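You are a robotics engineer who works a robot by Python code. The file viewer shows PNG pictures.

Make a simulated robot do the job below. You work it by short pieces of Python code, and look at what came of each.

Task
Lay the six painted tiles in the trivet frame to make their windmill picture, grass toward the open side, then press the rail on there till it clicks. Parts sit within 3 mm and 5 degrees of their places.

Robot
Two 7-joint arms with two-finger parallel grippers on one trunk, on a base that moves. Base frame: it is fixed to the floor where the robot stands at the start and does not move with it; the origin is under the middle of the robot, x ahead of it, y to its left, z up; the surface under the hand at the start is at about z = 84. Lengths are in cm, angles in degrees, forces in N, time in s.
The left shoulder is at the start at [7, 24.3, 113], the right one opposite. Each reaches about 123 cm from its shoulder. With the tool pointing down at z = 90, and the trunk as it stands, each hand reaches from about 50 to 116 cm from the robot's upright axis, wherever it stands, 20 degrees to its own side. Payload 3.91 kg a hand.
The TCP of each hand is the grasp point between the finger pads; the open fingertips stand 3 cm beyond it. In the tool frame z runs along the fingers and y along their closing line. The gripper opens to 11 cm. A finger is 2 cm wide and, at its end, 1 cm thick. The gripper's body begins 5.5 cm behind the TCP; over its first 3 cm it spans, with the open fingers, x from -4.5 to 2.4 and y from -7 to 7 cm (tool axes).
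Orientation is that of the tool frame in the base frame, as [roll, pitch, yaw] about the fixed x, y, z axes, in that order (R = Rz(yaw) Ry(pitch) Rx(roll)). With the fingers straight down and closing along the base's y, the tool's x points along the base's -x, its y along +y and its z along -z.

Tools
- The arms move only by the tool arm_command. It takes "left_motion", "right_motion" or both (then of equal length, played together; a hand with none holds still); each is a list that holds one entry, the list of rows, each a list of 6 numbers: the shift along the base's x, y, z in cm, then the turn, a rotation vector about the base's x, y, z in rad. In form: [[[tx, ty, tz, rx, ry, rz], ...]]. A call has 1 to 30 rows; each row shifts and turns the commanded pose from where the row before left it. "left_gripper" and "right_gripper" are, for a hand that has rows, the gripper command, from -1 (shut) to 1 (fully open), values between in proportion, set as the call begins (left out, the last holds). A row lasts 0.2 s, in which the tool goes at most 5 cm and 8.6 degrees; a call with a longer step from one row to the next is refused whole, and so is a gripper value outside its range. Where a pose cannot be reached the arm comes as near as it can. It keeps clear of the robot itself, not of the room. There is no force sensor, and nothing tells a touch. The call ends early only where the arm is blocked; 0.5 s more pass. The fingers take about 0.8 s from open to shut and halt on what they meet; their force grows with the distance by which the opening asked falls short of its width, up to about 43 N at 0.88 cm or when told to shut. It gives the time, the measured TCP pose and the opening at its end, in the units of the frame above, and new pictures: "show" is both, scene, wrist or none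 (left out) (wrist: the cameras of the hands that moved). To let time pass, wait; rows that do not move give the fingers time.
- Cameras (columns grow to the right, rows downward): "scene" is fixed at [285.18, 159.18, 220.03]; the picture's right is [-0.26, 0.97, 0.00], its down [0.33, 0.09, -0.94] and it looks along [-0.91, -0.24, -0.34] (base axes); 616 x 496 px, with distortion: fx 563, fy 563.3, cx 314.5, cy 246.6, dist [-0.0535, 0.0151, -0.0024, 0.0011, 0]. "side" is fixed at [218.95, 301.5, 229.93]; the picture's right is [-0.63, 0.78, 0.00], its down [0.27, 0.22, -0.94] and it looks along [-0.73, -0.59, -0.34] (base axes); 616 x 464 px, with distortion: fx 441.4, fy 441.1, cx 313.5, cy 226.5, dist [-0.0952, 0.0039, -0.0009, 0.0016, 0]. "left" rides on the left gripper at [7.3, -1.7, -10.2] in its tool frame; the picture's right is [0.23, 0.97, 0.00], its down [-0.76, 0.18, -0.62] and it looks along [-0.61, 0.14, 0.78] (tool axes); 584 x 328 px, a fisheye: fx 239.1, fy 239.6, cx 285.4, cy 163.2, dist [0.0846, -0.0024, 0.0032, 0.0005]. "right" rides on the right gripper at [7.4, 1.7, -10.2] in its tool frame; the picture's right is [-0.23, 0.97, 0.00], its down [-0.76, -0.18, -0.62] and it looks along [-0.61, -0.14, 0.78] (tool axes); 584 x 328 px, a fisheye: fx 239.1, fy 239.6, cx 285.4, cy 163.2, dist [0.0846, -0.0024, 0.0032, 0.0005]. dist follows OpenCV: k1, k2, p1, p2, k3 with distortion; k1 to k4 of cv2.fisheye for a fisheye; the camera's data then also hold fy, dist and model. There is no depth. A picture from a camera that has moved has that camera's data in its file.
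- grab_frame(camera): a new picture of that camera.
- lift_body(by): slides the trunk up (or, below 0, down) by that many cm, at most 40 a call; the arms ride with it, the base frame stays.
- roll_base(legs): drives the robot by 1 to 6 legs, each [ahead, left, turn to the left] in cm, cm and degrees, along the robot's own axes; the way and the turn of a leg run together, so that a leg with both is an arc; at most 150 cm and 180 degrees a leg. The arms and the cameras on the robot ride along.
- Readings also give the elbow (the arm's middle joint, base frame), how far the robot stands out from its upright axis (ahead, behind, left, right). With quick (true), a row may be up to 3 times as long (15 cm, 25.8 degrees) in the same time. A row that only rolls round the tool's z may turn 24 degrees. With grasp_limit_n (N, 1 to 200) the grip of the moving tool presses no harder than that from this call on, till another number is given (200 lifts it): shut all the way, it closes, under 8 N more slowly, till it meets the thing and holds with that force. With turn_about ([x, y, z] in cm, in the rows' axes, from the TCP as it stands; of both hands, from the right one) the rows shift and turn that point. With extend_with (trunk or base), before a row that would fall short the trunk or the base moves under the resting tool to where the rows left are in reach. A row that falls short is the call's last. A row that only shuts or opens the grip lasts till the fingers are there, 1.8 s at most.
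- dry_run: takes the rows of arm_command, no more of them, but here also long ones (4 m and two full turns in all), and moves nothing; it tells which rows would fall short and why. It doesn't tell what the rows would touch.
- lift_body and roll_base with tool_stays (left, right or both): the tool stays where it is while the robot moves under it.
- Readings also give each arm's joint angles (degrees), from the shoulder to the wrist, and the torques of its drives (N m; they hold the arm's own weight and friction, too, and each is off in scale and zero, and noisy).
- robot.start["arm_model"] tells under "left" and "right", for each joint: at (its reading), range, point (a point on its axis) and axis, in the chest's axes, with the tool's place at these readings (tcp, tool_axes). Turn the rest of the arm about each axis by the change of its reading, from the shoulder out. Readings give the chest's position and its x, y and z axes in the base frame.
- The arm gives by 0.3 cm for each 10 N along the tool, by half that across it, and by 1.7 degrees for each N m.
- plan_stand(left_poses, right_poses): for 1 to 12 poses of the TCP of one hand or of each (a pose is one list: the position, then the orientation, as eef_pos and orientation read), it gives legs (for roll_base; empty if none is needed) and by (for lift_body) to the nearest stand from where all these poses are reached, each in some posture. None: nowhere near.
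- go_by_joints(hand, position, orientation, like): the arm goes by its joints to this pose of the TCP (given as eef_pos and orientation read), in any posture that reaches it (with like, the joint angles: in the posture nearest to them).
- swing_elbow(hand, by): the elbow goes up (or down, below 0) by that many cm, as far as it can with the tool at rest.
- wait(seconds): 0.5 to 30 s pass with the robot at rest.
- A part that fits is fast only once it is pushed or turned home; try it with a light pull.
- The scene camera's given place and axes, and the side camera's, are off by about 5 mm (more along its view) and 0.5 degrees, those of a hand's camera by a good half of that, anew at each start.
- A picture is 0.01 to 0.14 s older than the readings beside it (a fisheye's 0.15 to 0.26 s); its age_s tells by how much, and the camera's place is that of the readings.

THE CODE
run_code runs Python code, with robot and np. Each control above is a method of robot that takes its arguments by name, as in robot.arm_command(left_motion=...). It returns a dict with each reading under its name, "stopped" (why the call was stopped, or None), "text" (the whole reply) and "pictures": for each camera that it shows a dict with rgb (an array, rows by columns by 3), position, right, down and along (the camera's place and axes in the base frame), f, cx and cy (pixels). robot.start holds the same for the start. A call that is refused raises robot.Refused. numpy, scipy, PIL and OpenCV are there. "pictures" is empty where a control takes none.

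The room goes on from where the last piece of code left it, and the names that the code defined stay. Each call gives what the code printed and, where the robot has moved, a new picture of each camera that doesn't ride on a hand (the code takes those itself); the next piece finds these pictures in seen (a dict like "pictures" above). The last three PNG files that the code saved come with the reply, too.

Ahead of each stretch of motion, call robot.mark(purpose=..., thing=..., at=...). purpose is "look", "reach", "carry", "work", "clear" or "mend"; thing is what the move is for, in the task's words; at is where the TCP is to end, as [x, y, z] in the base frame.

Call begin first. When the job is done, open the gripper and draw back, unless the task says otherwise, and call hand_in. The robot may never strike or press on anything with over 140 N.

Request:
begin()

```text
The code runs in /workdir/runs/start0.
time_s: 0.0
left_eef_pos: [47.68, 57.64, 110.61]
left_orientation: [179.9, 0.0, -180.0]
left_opening: 11.02
left_joint angles: [-22.4, 82.0, 49.5, 125.3, 99.5, -116.0, 32.6]
left_joint torques: [11.76, 39.91, 15.83, -0.28, -0.05, -0.3, -0.04]
left_elbow: [7.24, 78.28, 107.58]
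right_eef_pos: [53.72, 7.72, 115.24]
right_orientation: [-179.9, -0.1, 180.0]
right_opening: 11.0
right_joint angles: [92.9, 19.8, -67.0, 118.6, -75.9, 109.4, -78.3]
right_joint torques: [45.15, -1.39, 17.95, -2.01, 0.38, 0.04, -0.08]
right_elbow: [58.84, -39.55, 117.05]
trunk travel left (down, up): [-57.5, 36.5]
robot x, y, heading: [-0.15, -0.04, 0.1]
stands out: [67.6, 27.0, 87.2, 47.3]
chest position: [0.84, 0.58, 113.0]
chest axes: [[1.0, 0.0, -0.0071], [0.0, 1.0, -0.0041], [0.0071, 0.0041, 1.0]]
at 0 s; pictures: scene, side
```

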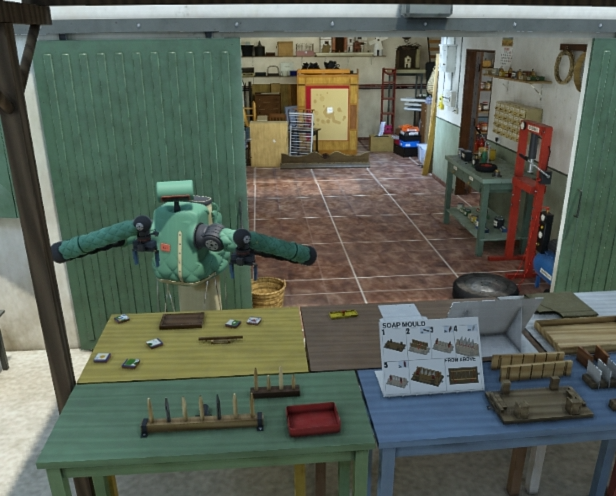

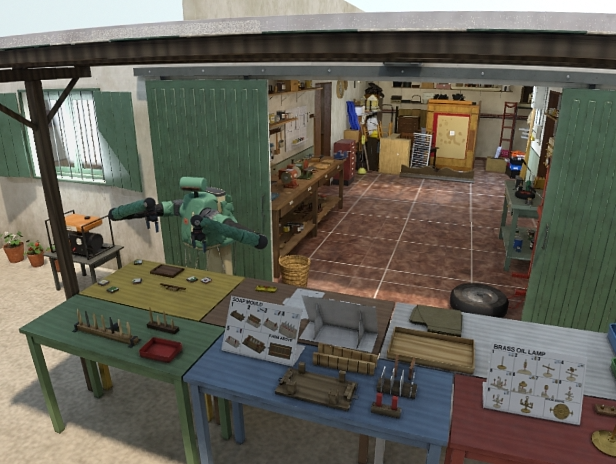

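```python
import cv2, json
from PIL import Image
print(robot.start.keys())
print(robot.start['arm_model'])
P=robot.start['pictures']
for k,v in P.items():
    print(k,{a:b for a,b in v.items() if a!='rgb'})
def save(name,a): Image.fromarray(a).save(name)
a=P['scene']['rgb'][295:395,70:320]
save('s.png',cv2.resize(a,None,fx=5,fy=5,interpolation=cv2.INTER_CUBIC))
l=robot.grab_frame(camera='left'); r=robot.grab_frame(camera='right')
print(l.keys()); print(l['text'])
L=l['pictures']['left'];R=r['pictures']['right']
print({a:b for a,b in L.items() if a!='rgb'})
print({a:b for a,b in R.items() if a!='rgb'})
save('l.png',cv2.resize(L['rgb'],None,fx=2,fy=2,interpolation=cv2.INTER_CUBIC))
save('r.png',cv2.resize(R['rgb'],None,fx=2,fy=2,interpolation=cv2.INTER_CUBIC))
```

```text
dict_keys(['stopped', 'text', 'time_s', 'left_eef_pos', 'left_orientation', 'left_opening', 'left_joint angles', 'left_joint torques', 'left_elbow', 'right_eef_pos', 'right_orientation', 'right_opening', 'right_joint angles', 'right_joint torques', 'right_elbow', 'trunk travel left (down, up)', 'robot x, y, heading', 'stands out', 'chest position', 'chest axes', 'pictures', 'arm_model'])
{'left': {'at': [-22.45, 81.96, 49.54, 125.31, 99.45, -115.95, 32.56], 'range': [[-66.0, 170.0], [-23.0, 147.0], [-147.0, 147.0], [2.0, 144.0], [-164.0, 164.0], [-115.0, 115.0], [-172.0, 172.0]], 'point': [[6.19, 15.12, 0.18], [6.19, 23.78, 0.22], [5.34, 39.85, -1.82], [6.64, 77.75, -4.88], [20.39, 73.19, 2.81], [45.91, 56.65, 17.88], [45.99, 56.69, 12.38]], 'axis': [[0.0, -1.0, -0.0041], [0.9269, 0.0016, -0.3752], [0.0525, -0.9907, 0.1255], [0.4641, -0.0871, -0.8815], [-0.7519, 0.4873, -0.444], [-0.5381, -0.8428, -0.0137], [-0.0134, -0.0077, 0.9999]], 'slides': [False, False, False, False, False, False, False], 'tcp': [46.17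, 56.79, -1.12], 'tool_axes': [[-0.9999, 0.0, -0.0134], [-0.0001, 1.0, 0.0077], [0.0134, 0.0077, -0.9999]]}, 'right': {'at': [92.86, 19.83, -66.98, 118.59, -75.93, 109.43, -78.28], 'range': [[-66.0, 170.0], [-23.0, 147.0], [-147.0, 147.0], [2.0, 144.0], [-164.0, 164.0], [-115.0, 115.0], [-172.0, 172.0]], 'point': [[6.2, -16.06, 0.05], [6.2, -24.72, 0.02], [21.43, -30.23, 0.86], [58.06, -39.87, 4.37], [58.51, -24.73, 10.65], [51.88, 6.54, 22.07], [51.96, 6.58, 16.57]], 'axis': [[0.0, -1.0, -0.0041], [0.0571, 0.0041, -0.9984], [0.9392, -0.3395, 0.0523], [-0.185, -0.3716, 0.9098], [-0.1953, 0.9212, 0.3366], [-0.9792, -0.2023, -0.0145], [0.0133, 0.007, -0.9999]], 'slides': [False, False, False, False, False, False, False], 'tcp': [52.14, 6.68, 3.08], 'tool_axes': [[-0.9999, 0.0008, -0.0133], [0.0007, 1.0, 0.007], [0.0133, 0.007, -0.9999]]}}
scene {'position': array([285.18, 159.18, 220.03]), 'right': array([-0.2564,  0.9666,  0.    ]), 'down': array([ 0.333 ,  0.0883, -0.9388]), 'along': array([-0.9074, -0.2407, -0.3445]), 'f': 563.0, 'cx': 314.5, 'cy': 246.6, 'fy': 563.3, 'dist': array([-0.0535,  0.0151, -0.0024,  0.0011,  0.    ]), 'model': 'radial', 'age_s': 0.046}
right {'position': array([ 46.38,   9.32, 125.54]), 'right': array([ 0.2263,  0.9741, -0.0019]), 'down': array([ 0.7621, -0.1759,  0.623 ]), 'along': array([ 0.6065, -0.1425, -0.7822]), 'f': 239.1, 'cx': 285.4, 'cy': 163.2, 'fy': 239.6, 'dist': array([ 0.0846, -0.0024,  0.0032,  0.0005]), 'model': 'fisheye', 'age_s': 0.245}
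left {'position': array([ 40.33,  55.81, 120.77]), 'right': array([-2.272e-01,  9.738e-01,  4.000e-04]), 'down': array([0.7618, 0.1775, 0.623 ]), 'along': array([ 0.6066,  0.1419, -0.7822]), 'f': 239.1, 'cx': 285.4, 'cy': 163.2, 'fy': 239.6, 'dist': array([ 0.0846, -0.0024,  0.0032,  0.0005]), 'model': 'fisheye', 'age_s': 0.176}
side {'position': array([218.95, 301.5 , 229.93]), 'right': array([-0.6305,  0.7762,  0.    ]), 'down': array([ 0.2659,  0.216 , -0.9395]), 'along': array([-0.7292, -0.5924, -0.3426]), 'f': 441.4, 'cx': 313.5, 'cy': 226.5, 'fy': 441.1, 'dist': array([-0.0952,  0.0039, -0.0009,  0.0016,  0.    ]), 'model': 'radial', 'age_s': 0.029}
dict_keys(['stopped', 'text', 'taken', 'pictures'])
taken
{'position': array([ 40.33,  55.81, 120.77]), 'right': array([-2.272e-01,  9.738e-01,  4.000e-04]), 'down': array([0.7618, 0.1775, 0.623 ]), 'along': array([ 0.6066,  0.1419, -0.7822]), 'f': 239.1, 'cx': 285.4, 'cy': 163.2, 'fy': 239.6, 'dist': array([ 0.0846, -0.0024,  0.0032,  0.0005]), 'model': 'fisheye', 'age_s': 0.176}
{'position': array([ 46.38,   9.32, 125.54]), 'right': array([ 0.2263,  0.9741, -0.0019]), 'down': array([ 0.7621, -0.1759,  0.623 ]), 'along': array([ 0.6065, -0.1425, -0.7822]), 'f': 239.1, 'cx': 285.4, 'cy': 163.2, 'fy': 239.6, 'dist': array([ 0.0846, -0.0024,  0.0032,  0.0005]), 'model': 'fisheye', 'age_s': 0.245}
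at 0 s; pictures: s.png, l.png, r.png
```

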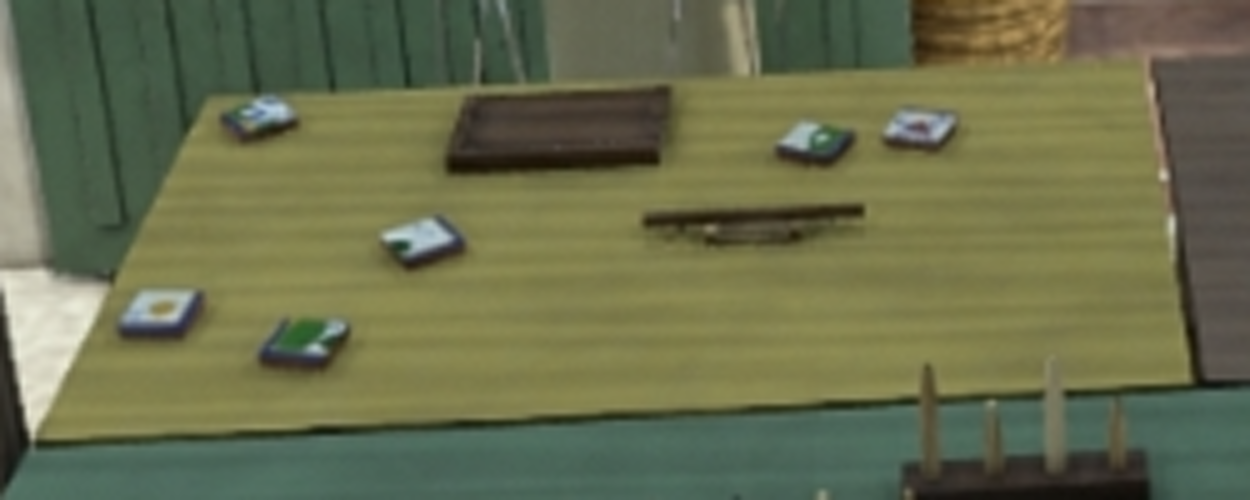

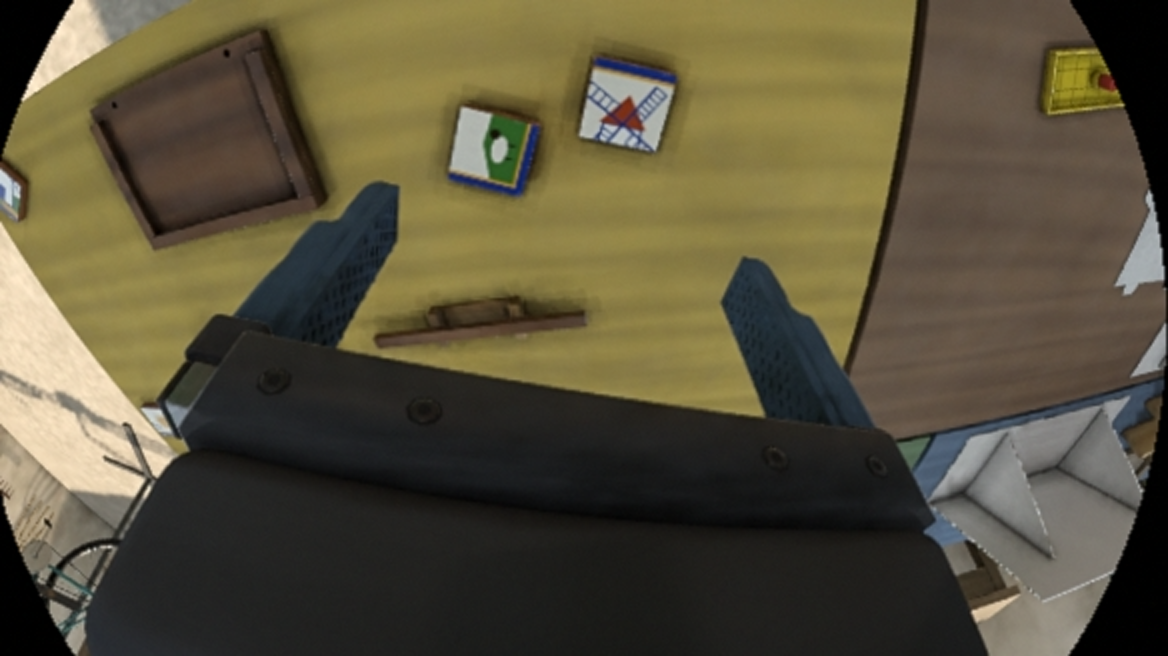

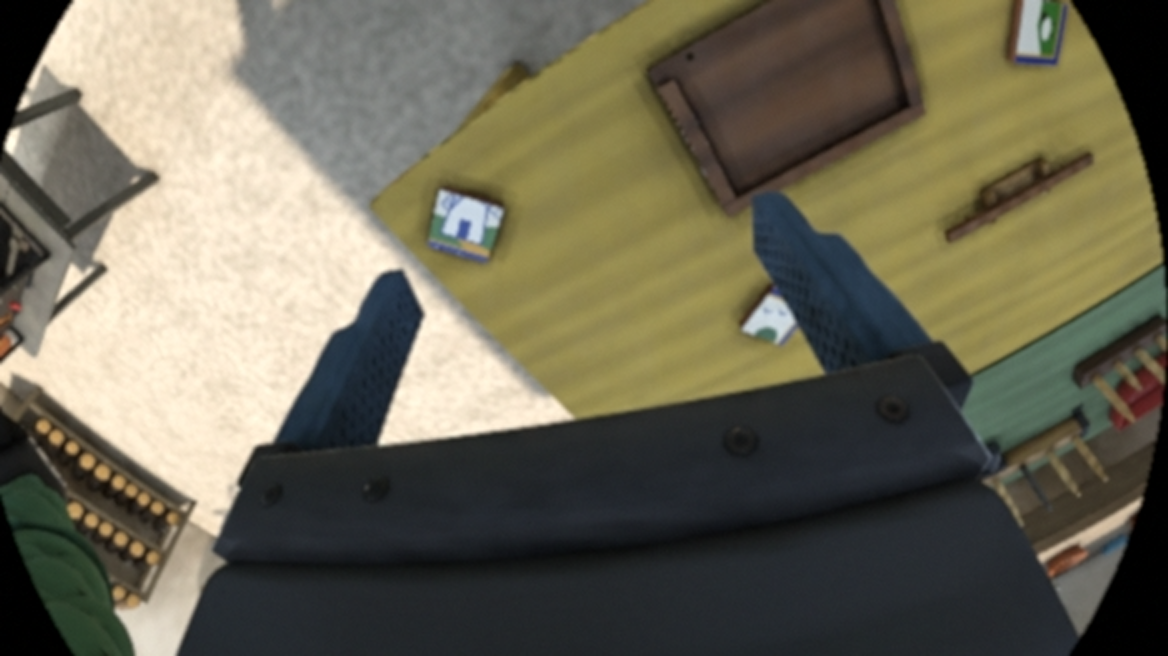

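```python
from scipy.spatial.transform import Rotation as Rot
def proj(c,X):
    X=np.asarray(X,float); sh=X.shape[:-1]; d=X.reshape(-1,3)-c['position']
    x=d@c['right'];y=d@c['down'];z=d@c['along']
    k=c['dist']
    if c['model']=='fisheye':
        r=np.hypot(x,y); th=np.arctan2(r,z)
        td=th*(1+k[0]*th**2+k[1]*th**4+k[2]*th**6+k[3]*th**8)
        s=td/np.maximum(r,1e-9); u=x*s;v=y*s
    else:
        a=x/z;b=y/z;r2=a*a+b*b
        rad=1+k[0]*r2+k[1]*r2**2+k[4]*r2**3
        u=a*rad+2*k[2]*a*b+k[3]*(r2+2*a*a); v=b*rad+k[2]*(r2+2*b*b)+2*k[3]*a*b
    return np.stack([c['f']*u+c['cx'],c['fy']*v+c['cy']],-1).reshape(sh+(2,))
def ray(c,uv):
    uv=np.asarray(uv,float).reshape(-1,1,2)
    K=np.array([[c['f'],0,c['cx']],[0,c['fy'],c['cy']],[0,0,1]])
    if c['model']=='fisheye':
        u=(uv[:,0,0]-c['cx'])/c['f'];v=(uv[:,0,1]-c['cy'])/c['fy']
        td=np.hypot(u,v);th=td.copy();k=c['dist']
        for _ in range(30):
            f=th*(1+k[0]*th**2+k[1]*th**4+k[2]*th**6+k[3]*th**8)-td
            df=1+3*k[0]*th**2+5*k[1]*th**4+7*k[2]*th**6+9*k[3]*th**8
            th=th-f/df
        s=np.sin(th)/np.maximum(td,1e-9); d=np.stack([u*s,v*s,np.cos(th)],-1)
    else:
        p=cv2.undistortPoints(uv,K,c['dist'])[:,0]; d=np.c_[p,np.ones(len(p))]
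    D=d@np.array([c['right'],c['down'],c['along']])
    return D/np.linalg.norm(D,axis=1,keepdims=True)
def onz(c,uv,z):
    D=ray(c,uv); t=(z-c['position'][2])/D[:,2]
    return c['position']+D*t[:,None]
def tri(obs):
    A=np.zeros((3,3));b=np.zeros(3);ds=[]
    for c,uv in obs:
        d=ray(c,uv)[0];M=np.eye(3)-np.outer(d,d);A+=M;b+=M@c['position'];ds.append(M)
    X=np.linalg.solve(A,b)
    return X,[round(float(np.linalg.norm(M@(X-c['position']))),2) for M,(c,uv) in zip(ds,obs)]
def ortho(c,x0,x1,y0,y1,z,s=10,grid=5):
    # robot's view: up=+x, left=+y
    xs=x1-(np.arange(int((x1-x0)*s))+.5)/s; ys=y1-(np.arange(int((y1-y0)*s))+.5)/s
    Y,X=np.meshgrid(ys,xs); uv=proj(c,np.stack([X,Y,np.full_like(X,z)],-1)).astype(np.float32)
    im=cv2.remap(c['rgb'],uv[...,0],uv[...,1],cv2.INTER_CUBIC)
    if grid:
        for x in np.arange(np.ceil(x0/grid)*grid,x1,grid):
            r=int((x1-x)*s); cv2.line(im,(0,r),(10,r),(255,0,0),1); cv2.putText(im,'%g'%x,(12,r+4),0,.4,(255,0,0),1)
            for y in np.arange(np.ceil(y0/grid)*grid,y1,grid):
                cv2.circle(im,(int((y1-y)*s),r),1,(255,0,0),-1)
        for y in np.arange(np.ceil(y0/grid)*grid,y1,grid):
            q=int((y1-y)*s); cv2.line(im,(q,0),(q,10),(255,0,0),1); cv2.putText(im,'%g'%y,(q-8,22),0,.4,(255,0,0),1)
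    return im
L0,R0,S0,D0=L,R,P['scene'],P['side']
save('l.png',ortho(L0,25,100,-15,85,85,12))
save('r.png',ortho(R0,25,100,-15,85,85,12))
save('s.png',ortho(S0,25,100,-15,85,85,12))
```

```text
at 0 s; pictures: l.png, r.png, s.png
```

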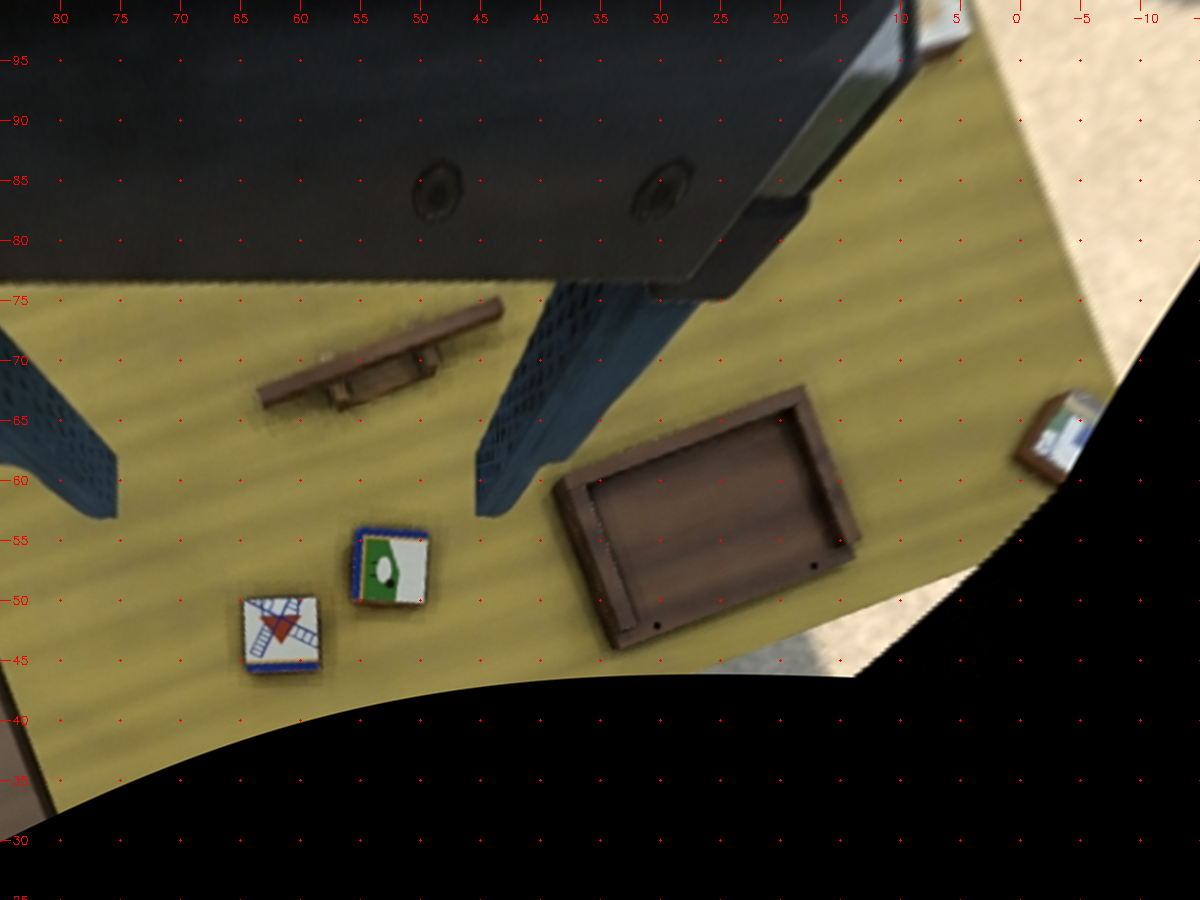

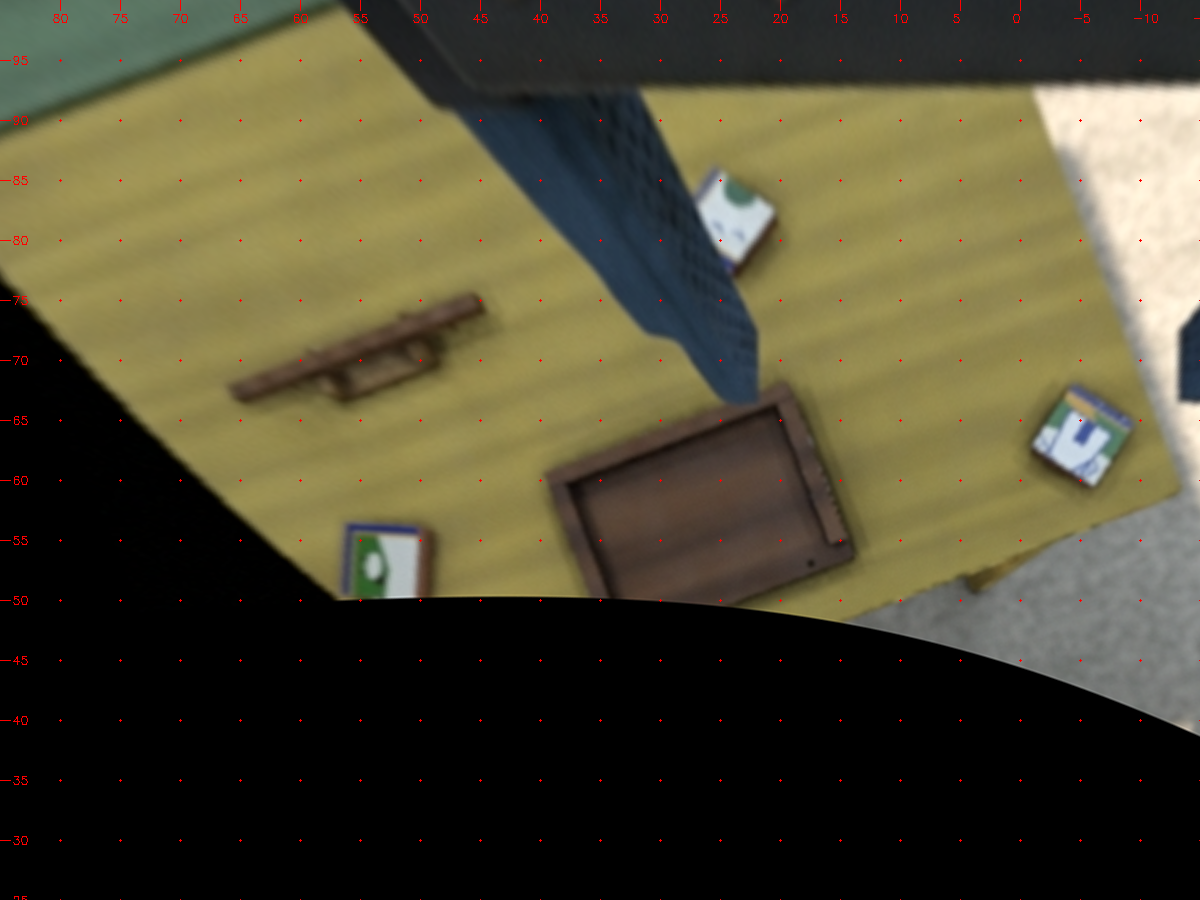

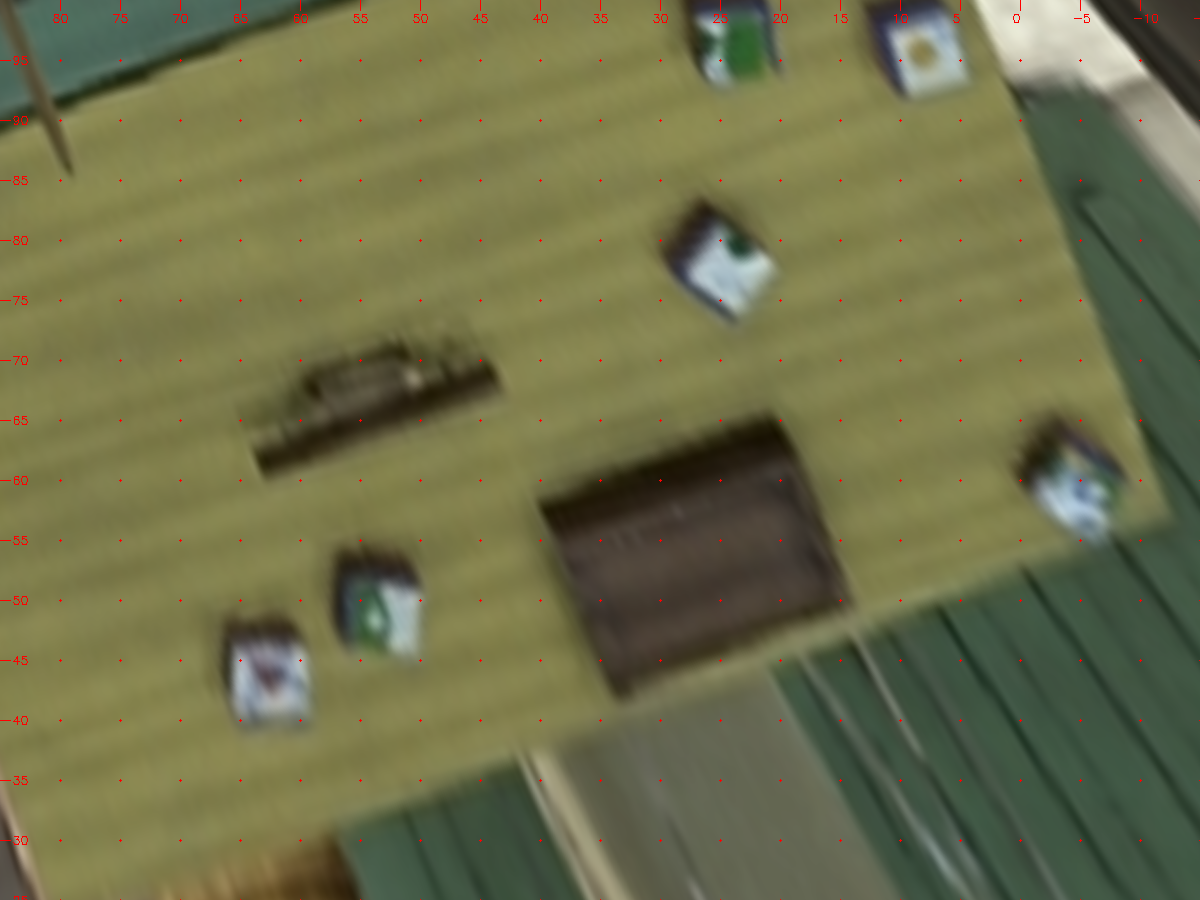

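```python
def crop(c,x0,y0,x1,y1,s=8,gamma=1.0,step=10):
    a=c['rgb'][y0:y1,x0:x1]
    a=(255*(a/255.)**gamma).astype(np.uint8)
    im=cv2.resize(a,None,fx=s,fy=s,interpolation=cv2.INTER_CUBIC)
    for x in range(int(np.ceil(x0/step)*step),x1,step):
        q=int((x-x0+.5)*s); cv2.line(im,(q,0),(q,8),(255,0,0),1); cv2.putText(im,str(x),(q-12,20),0,.4,(255,0,0),1)
        for y in range(int(np.ceil(y0/step)*step),y1,step):
            cv2.circle(im,(q,int((y-y0+.5)*s)),1,(255,0,0),-1)
    for y in range(int(np.ceil(y0/step)*step),y1,step):
        q=int((y-y0+.5)*s); cv2.line(im,(0,q),(8,q),(255,0,0),1); cv2.putText(im,str(y),(10,q+4),0,.4,(255,0,0),1)
    return im
def avg(cam,n=6):
    ps=[robot.grab_frame(camera=cam)['pictures'][cam] for _ in range(n)]
    c=dict(ps[-1]); c['rgb']=np.mean([p['rgb'].astype(float) for p in ps],0).round().astype(np.uint8)
    c['sd']=np.std([p['rgb'].astype(float) for p in ps],0).mean()
    return c
t=avg('left',3); print(t['sd'])
save('l.png',crop(L0,35,5,175,135,8,.6))
save('r.png',crop(R0,315,0,470,115,8,.6))
save('s.png',crop(L0,180,20,345,185,6,.7))
```

```text
3.275066340716125
at 0 s; pictures: l.png, r.png, s.png
```

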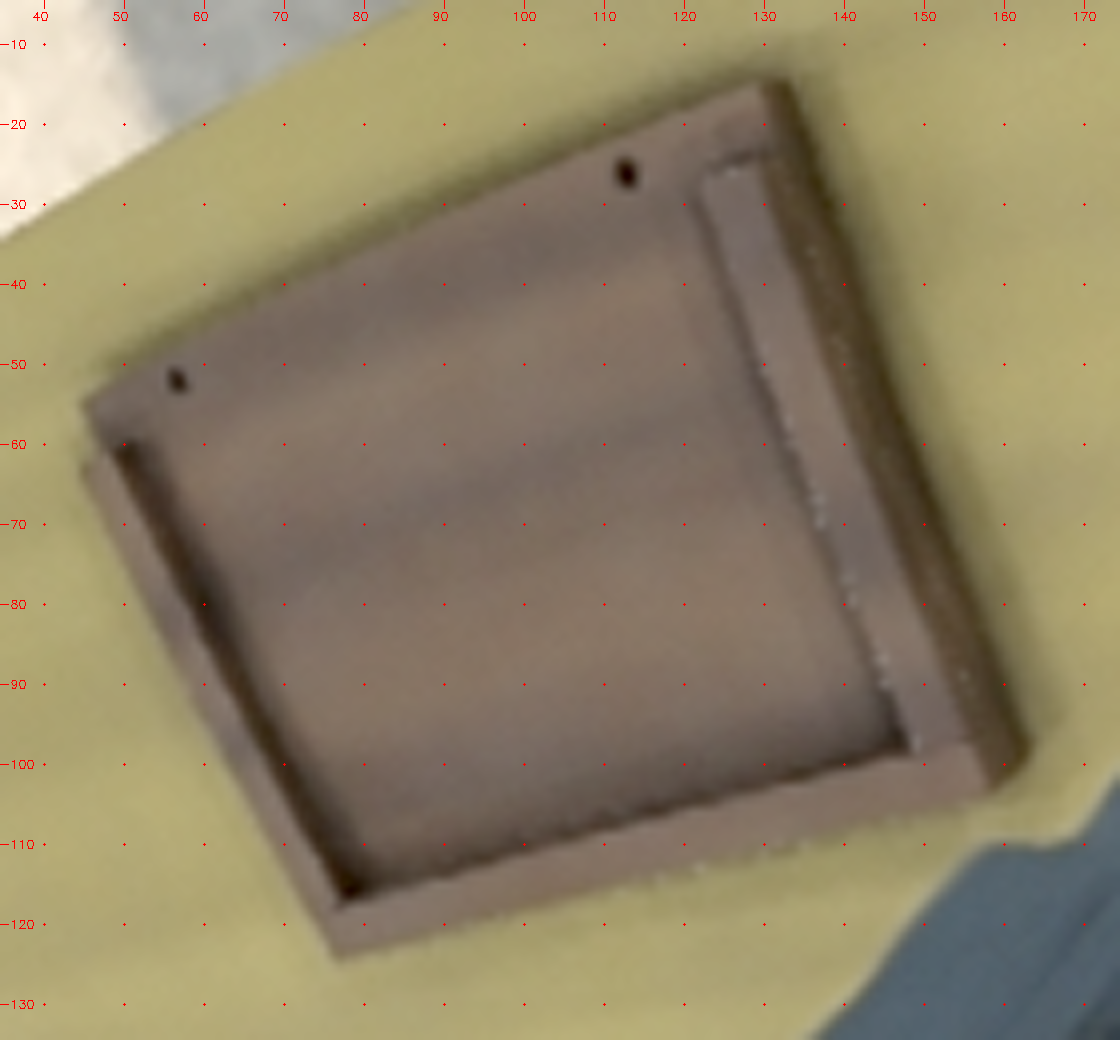

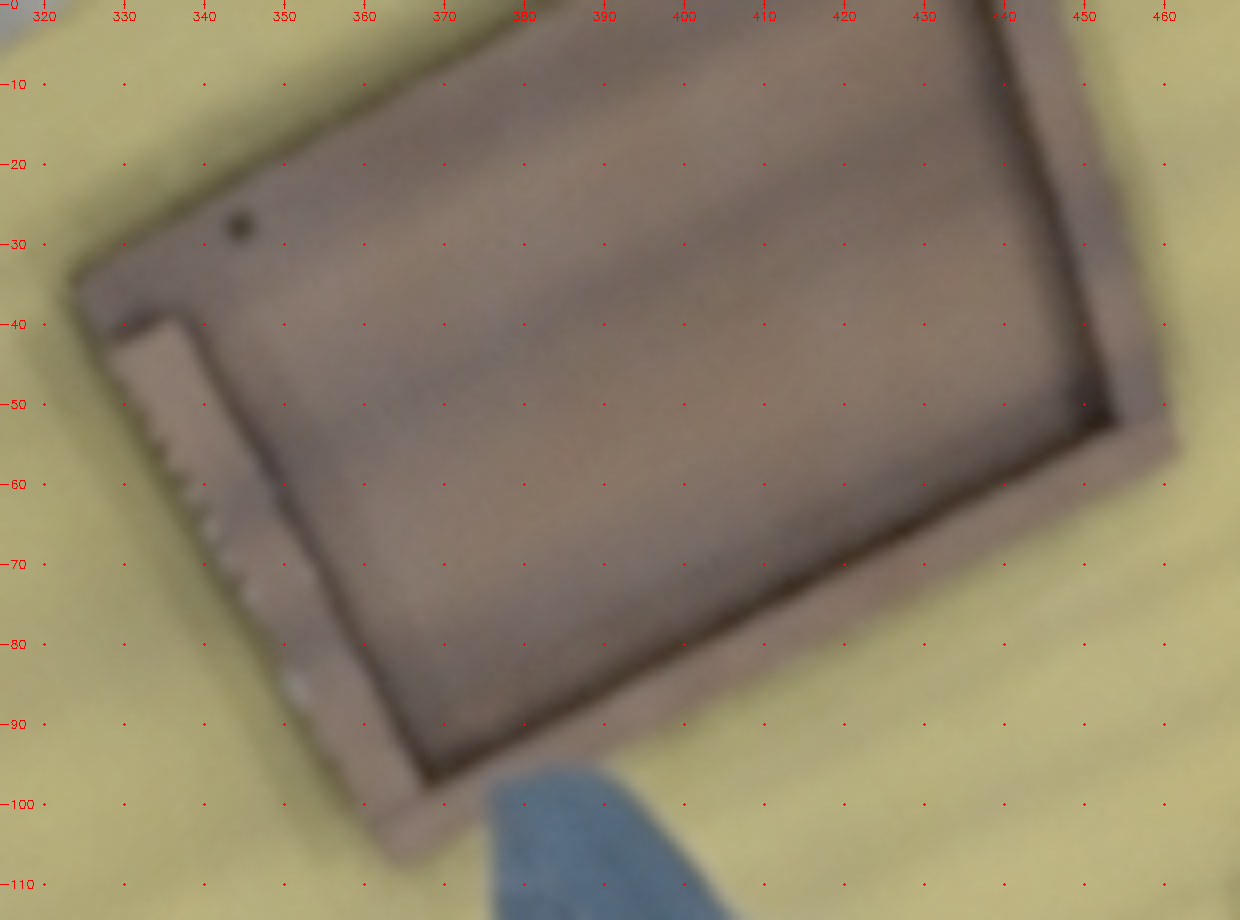

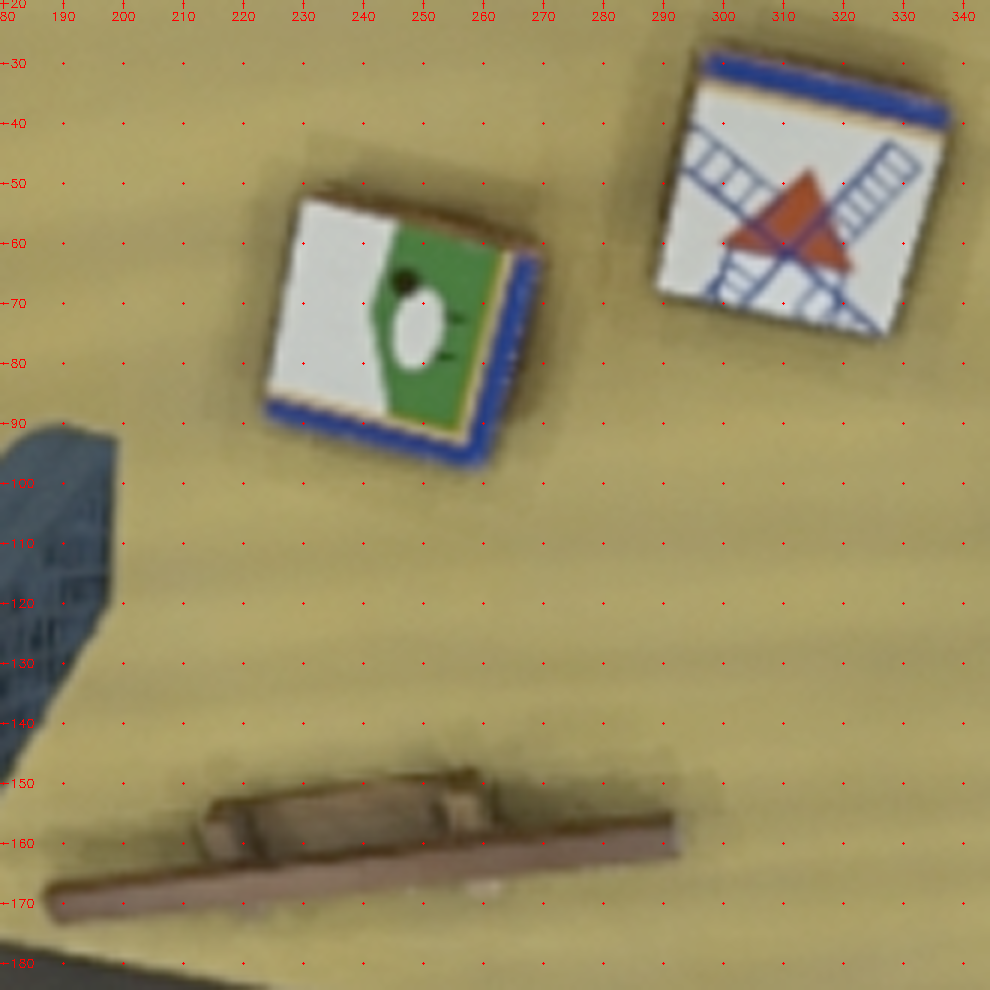

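```python
np.set_printoptions(precision=2,suppress=True)
L0=avg('left',8);R0=avg('right',8);S0=avg('scene',8);D0=avg('side',8)
for n,a,b in [('hole',(56.6,52),(344.4,27.8)),('BRo',(76.7,124.5),(365,108)),('BLo',(158.3,103.3),(462,56.5)),('BLi',(148.3,98.5),(454,52.5)),('BRi',(76.5,118),(368,98.3)),('FR',(44.5,55),(324,34.5)),('wall end R',(44.5,62.5),(328,43.5))]:
    print(n,*tri([(L0,a),(R0,b)]))
save('r.png',crop(R0,460,0,560,130,8,.7))
save('s.png',crop(S0,80,305,280,380,6,.7))
save('l.png',crop(D0,90,252,220,300,9,.7))
```

```text
hole [52.86 17.33 85.19] [0.13, 0.13]
BRo [67.28 19.29 86.21] [0.24, 0.24]
BLo [59.87 38.61 86.19] [0.26, 0.26]
BLi [59.11 36.81 86.21] [0.14, 0.14]
BRi [65.48 19.94 86.36] [0.14, 0.14]
FR [53.46 13.93 85.18] [0.02, 0.02]
wall end R [54.78 14.23 85.82] [0.13, 0.13]
at 0 s; pictures: r.png, s.png, l.png
```

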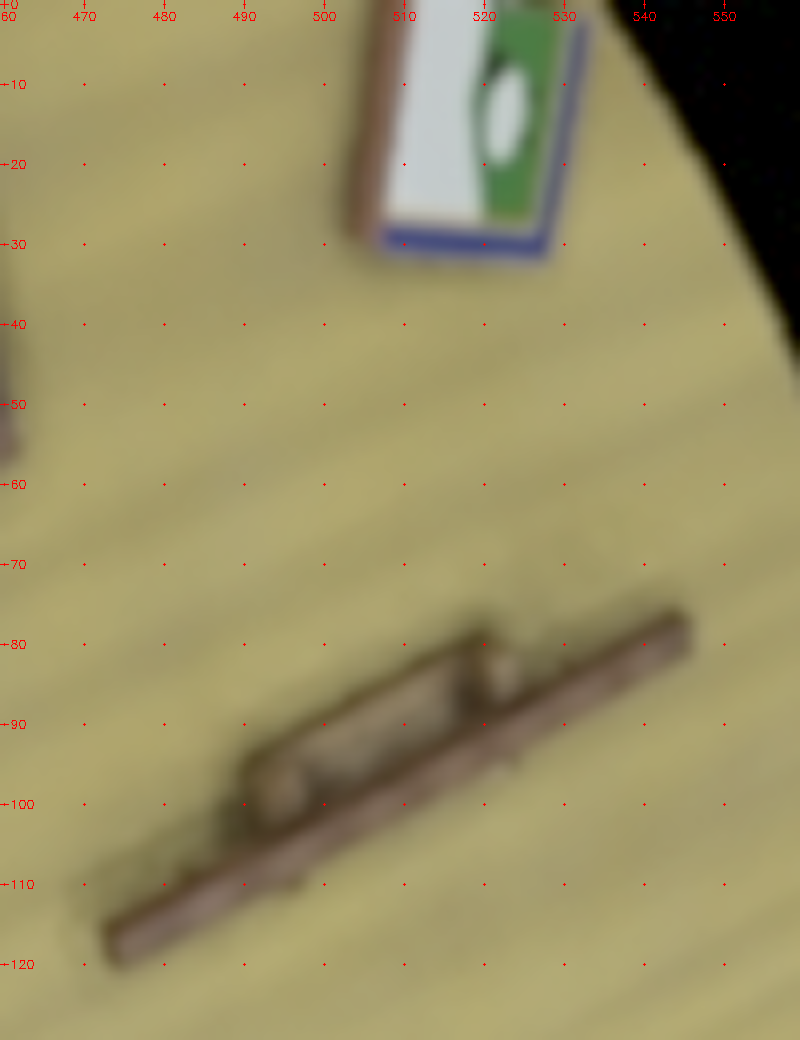

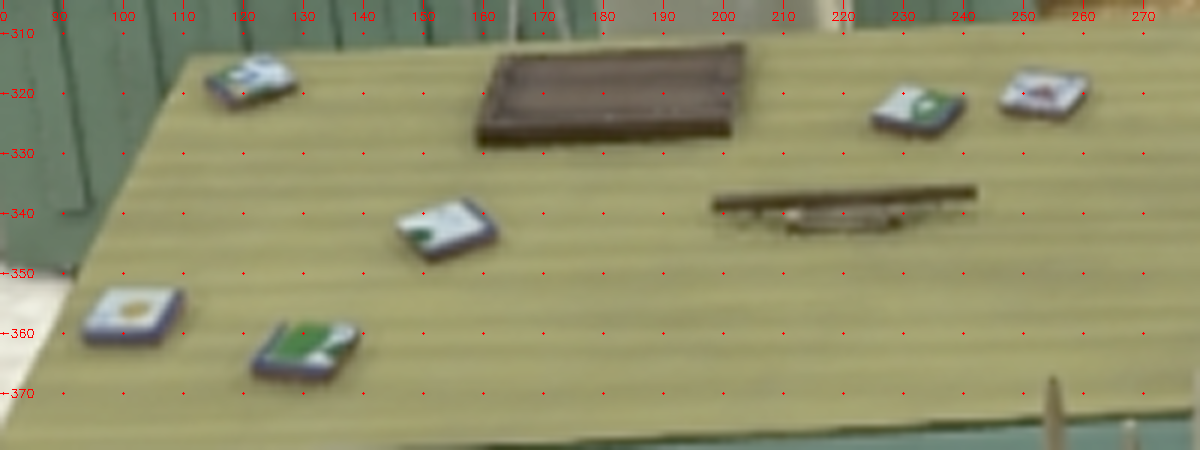

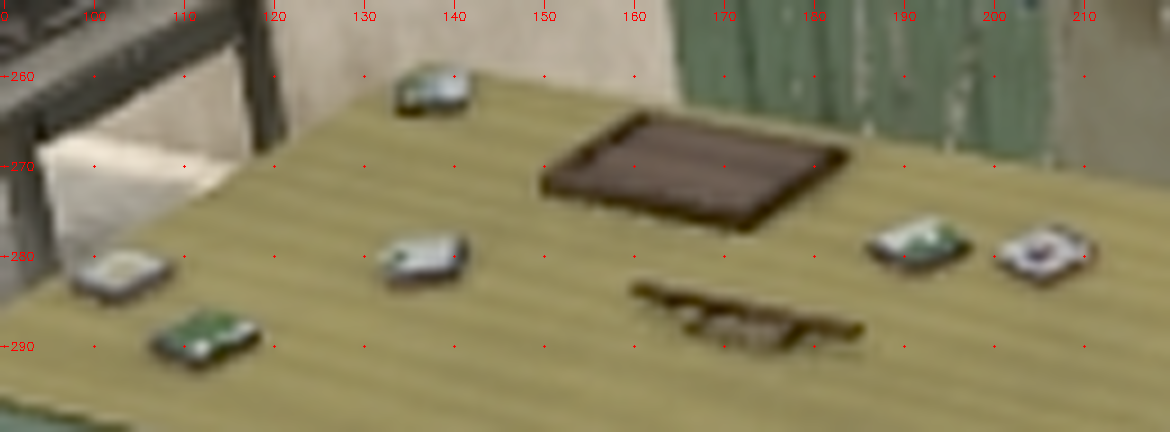

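```python
for n,a,b in [('sheep c1',(223,89),(506.5,31)),('sheep c2',(260,98),(528,32.5)),('sheep body',(249.2,74.2),(522.8,14)),('rail R far',(188,173.5),(474.5,121)),('rail L far',(293,162.3),(546.5,81))]:
    print(n,*tri([(L0,a),(R0,b)]))
print(onz(R0,[(502.5,29)],84))
save('s.png',np.hstack([ortho(S0,70,105,-2,34,84.4,16),ortho(D0,70,105,-2,34,84.4,16)]))
save('r.png',np.hstack([ortho(R0,55,71,-13,3,85.2,35,2),ortho(R0,73,89,16,32,85.2,35,2)]))
save('l.png',ortho(L0,41,59,46,68,85.2,40,2))
```

```text
sheep c1 [55.74 49.36 85.5 ] [0.25, 0.25]
sheep c2 [56.07 55.36 85.57] [0.26, 0.26]
sheep body [52.49 53.08 85.64] [0.22, 0.22]
rail R far [74.03 43.86 86.7 ] [0.29, 0.29]
rail L far [66.53 63.35 86.79] [0.29, 0.29]
[[55.93 49.83 84.  ]]
at 0 s; pictures: s.png, r.png, l.png
```

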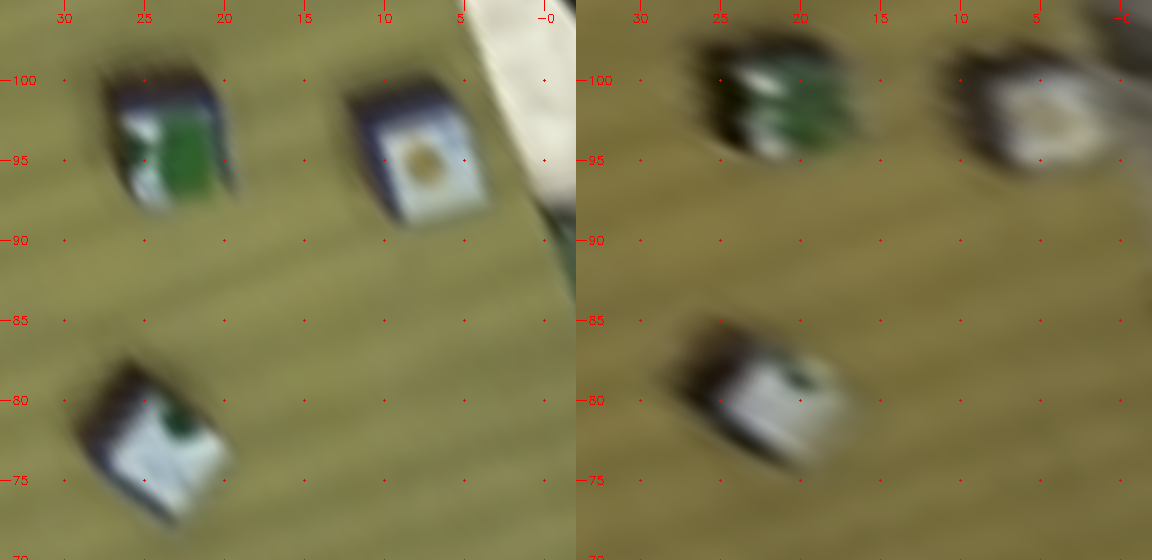

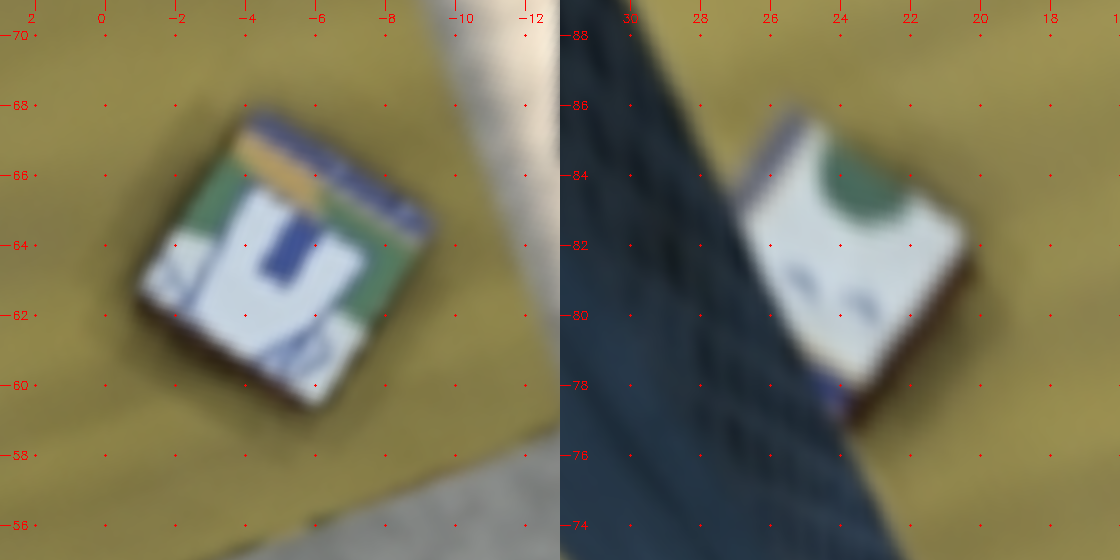

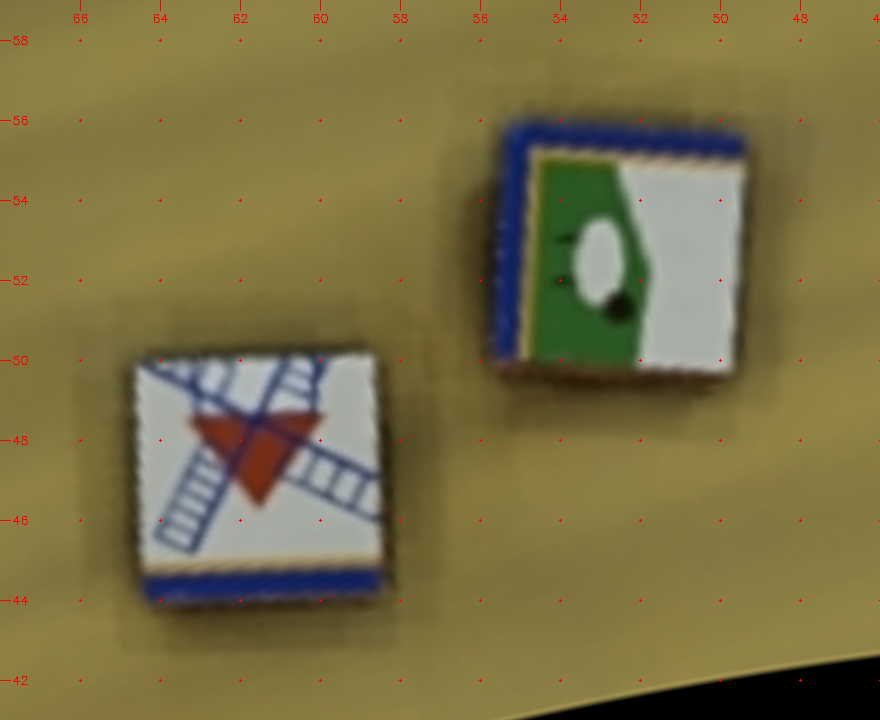

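```python
def Rof(o): return Rot.from_euler('xyz',o,degrees=True).as_matrix()
st=robot.start
pT=np.array(st['left_eef_pos']);RT=Rof(st['left_orientation'])
def camtool(c,p,Rm):
    d=dict(c); d['position']=Rm.T@(c['position']-p)
    for k in('right','down','along'): d[k]=Rm.T@c[k]
    return d
LT=camtool(L0,pT,RT); print({k:LT[k].round(4).tolist() for k in('position','right','down','along')})
def overlay(c,box,s,pts,gamma=.55):
    im=crop(c,*box,s,gamma)
    for line in pts:
        uv=proj(c,np.array(line,float)); q=((uv-np.array(box[:2])+.5)*s)
        for i in range(len(q)-1): cv2.line(im,tuple(q[i].round().astype(int).tolist()),tuple(q[i+1].round().astype(int).tolist()),(0,255,255),1)
    return im
fl=[[(1,sg*5.5,-3),(1,sg*5.5,0),(1,sg*5.5,3),(-1,sg*5.5,3),(-1,sg*5.5,0),(-1,sg*5.5,-3)] for sg in(-1,1)]+[[(1,sg*5.5,3),(1,sg*6.5,3),(1,sg*6.5,2)] for sg in(-1,1)]
save('l.png',np.hstack([overlay(LT,(120,80,210,180),7,fl),overlay(LT,(350,115,440,215),7,fl)]))
save('r.png',np.hstack([crop(LT,120,80,210,180,7,.55),crop(LT,350,115,440,215,7,.55)]))
def Rpsi(psi): return Rot.from_euler('z',psi,degrees=True).as_matrix()@np.diag([-1.,1,-1])
def dr(seq):
    p=pT.copy();ps=0;rows=[]
    for q,s in seq:
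        n=int(np.ceil(max(abs(s-ps)/60,1)))
        for i in range(n): rows.append(list((np.array(q)-p)/n)+[0,0,np.radians(s-ps)/n])
        p=np.array(q,float);ps=s
    return robot.dry_run(left_motion=[rows])['text']
print(dr([((75,35,100),-50),((97,8,94),-80),((97,8,87.3),-80),((97,8,94),-80),((57,33,92),-69),((57,33,88.4),-69),((57,33,95),-69),((47,61.5,95),91),((47,61.5,87.3),91)]))
print(dr([((52,52,95),-182),((52,52,87.3),-182),((51,31,95),-69),((51,31,88.3),-69),((51,31,95),-69),((63.7,-5,95),58),((63.7,-5,87.3),58)]))
```

```text
{'position': [7.35, -1.8123, -10.1632], 'right': [0.2272, 0.9738, 0.0013], 'down': [-0.7618, 0.1786, -0.6227], 'along': [-0.6066, 0.1405, 0.7824]}
left hand would fall short: row 2, 3, 4, 5 (row 2: joint 1, 2 at its end (1 is at the shoulder); short by 15.7 cm and 13.0 degrees; another posture of the arm reaches the last pose; with extend_with the robot looks for a place from which the rows are in reach)
left hand would fall short: row 11, 12, 13 (row 11: the arm would meet the other arm; short by 12.5 cm and 42.0 degrees; another posture of the arm reaches the last pose; with extend_with the robot looks for a place from which the rows are in reach)
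at 0 s; pictures: scene, side, l.png, r.png
```

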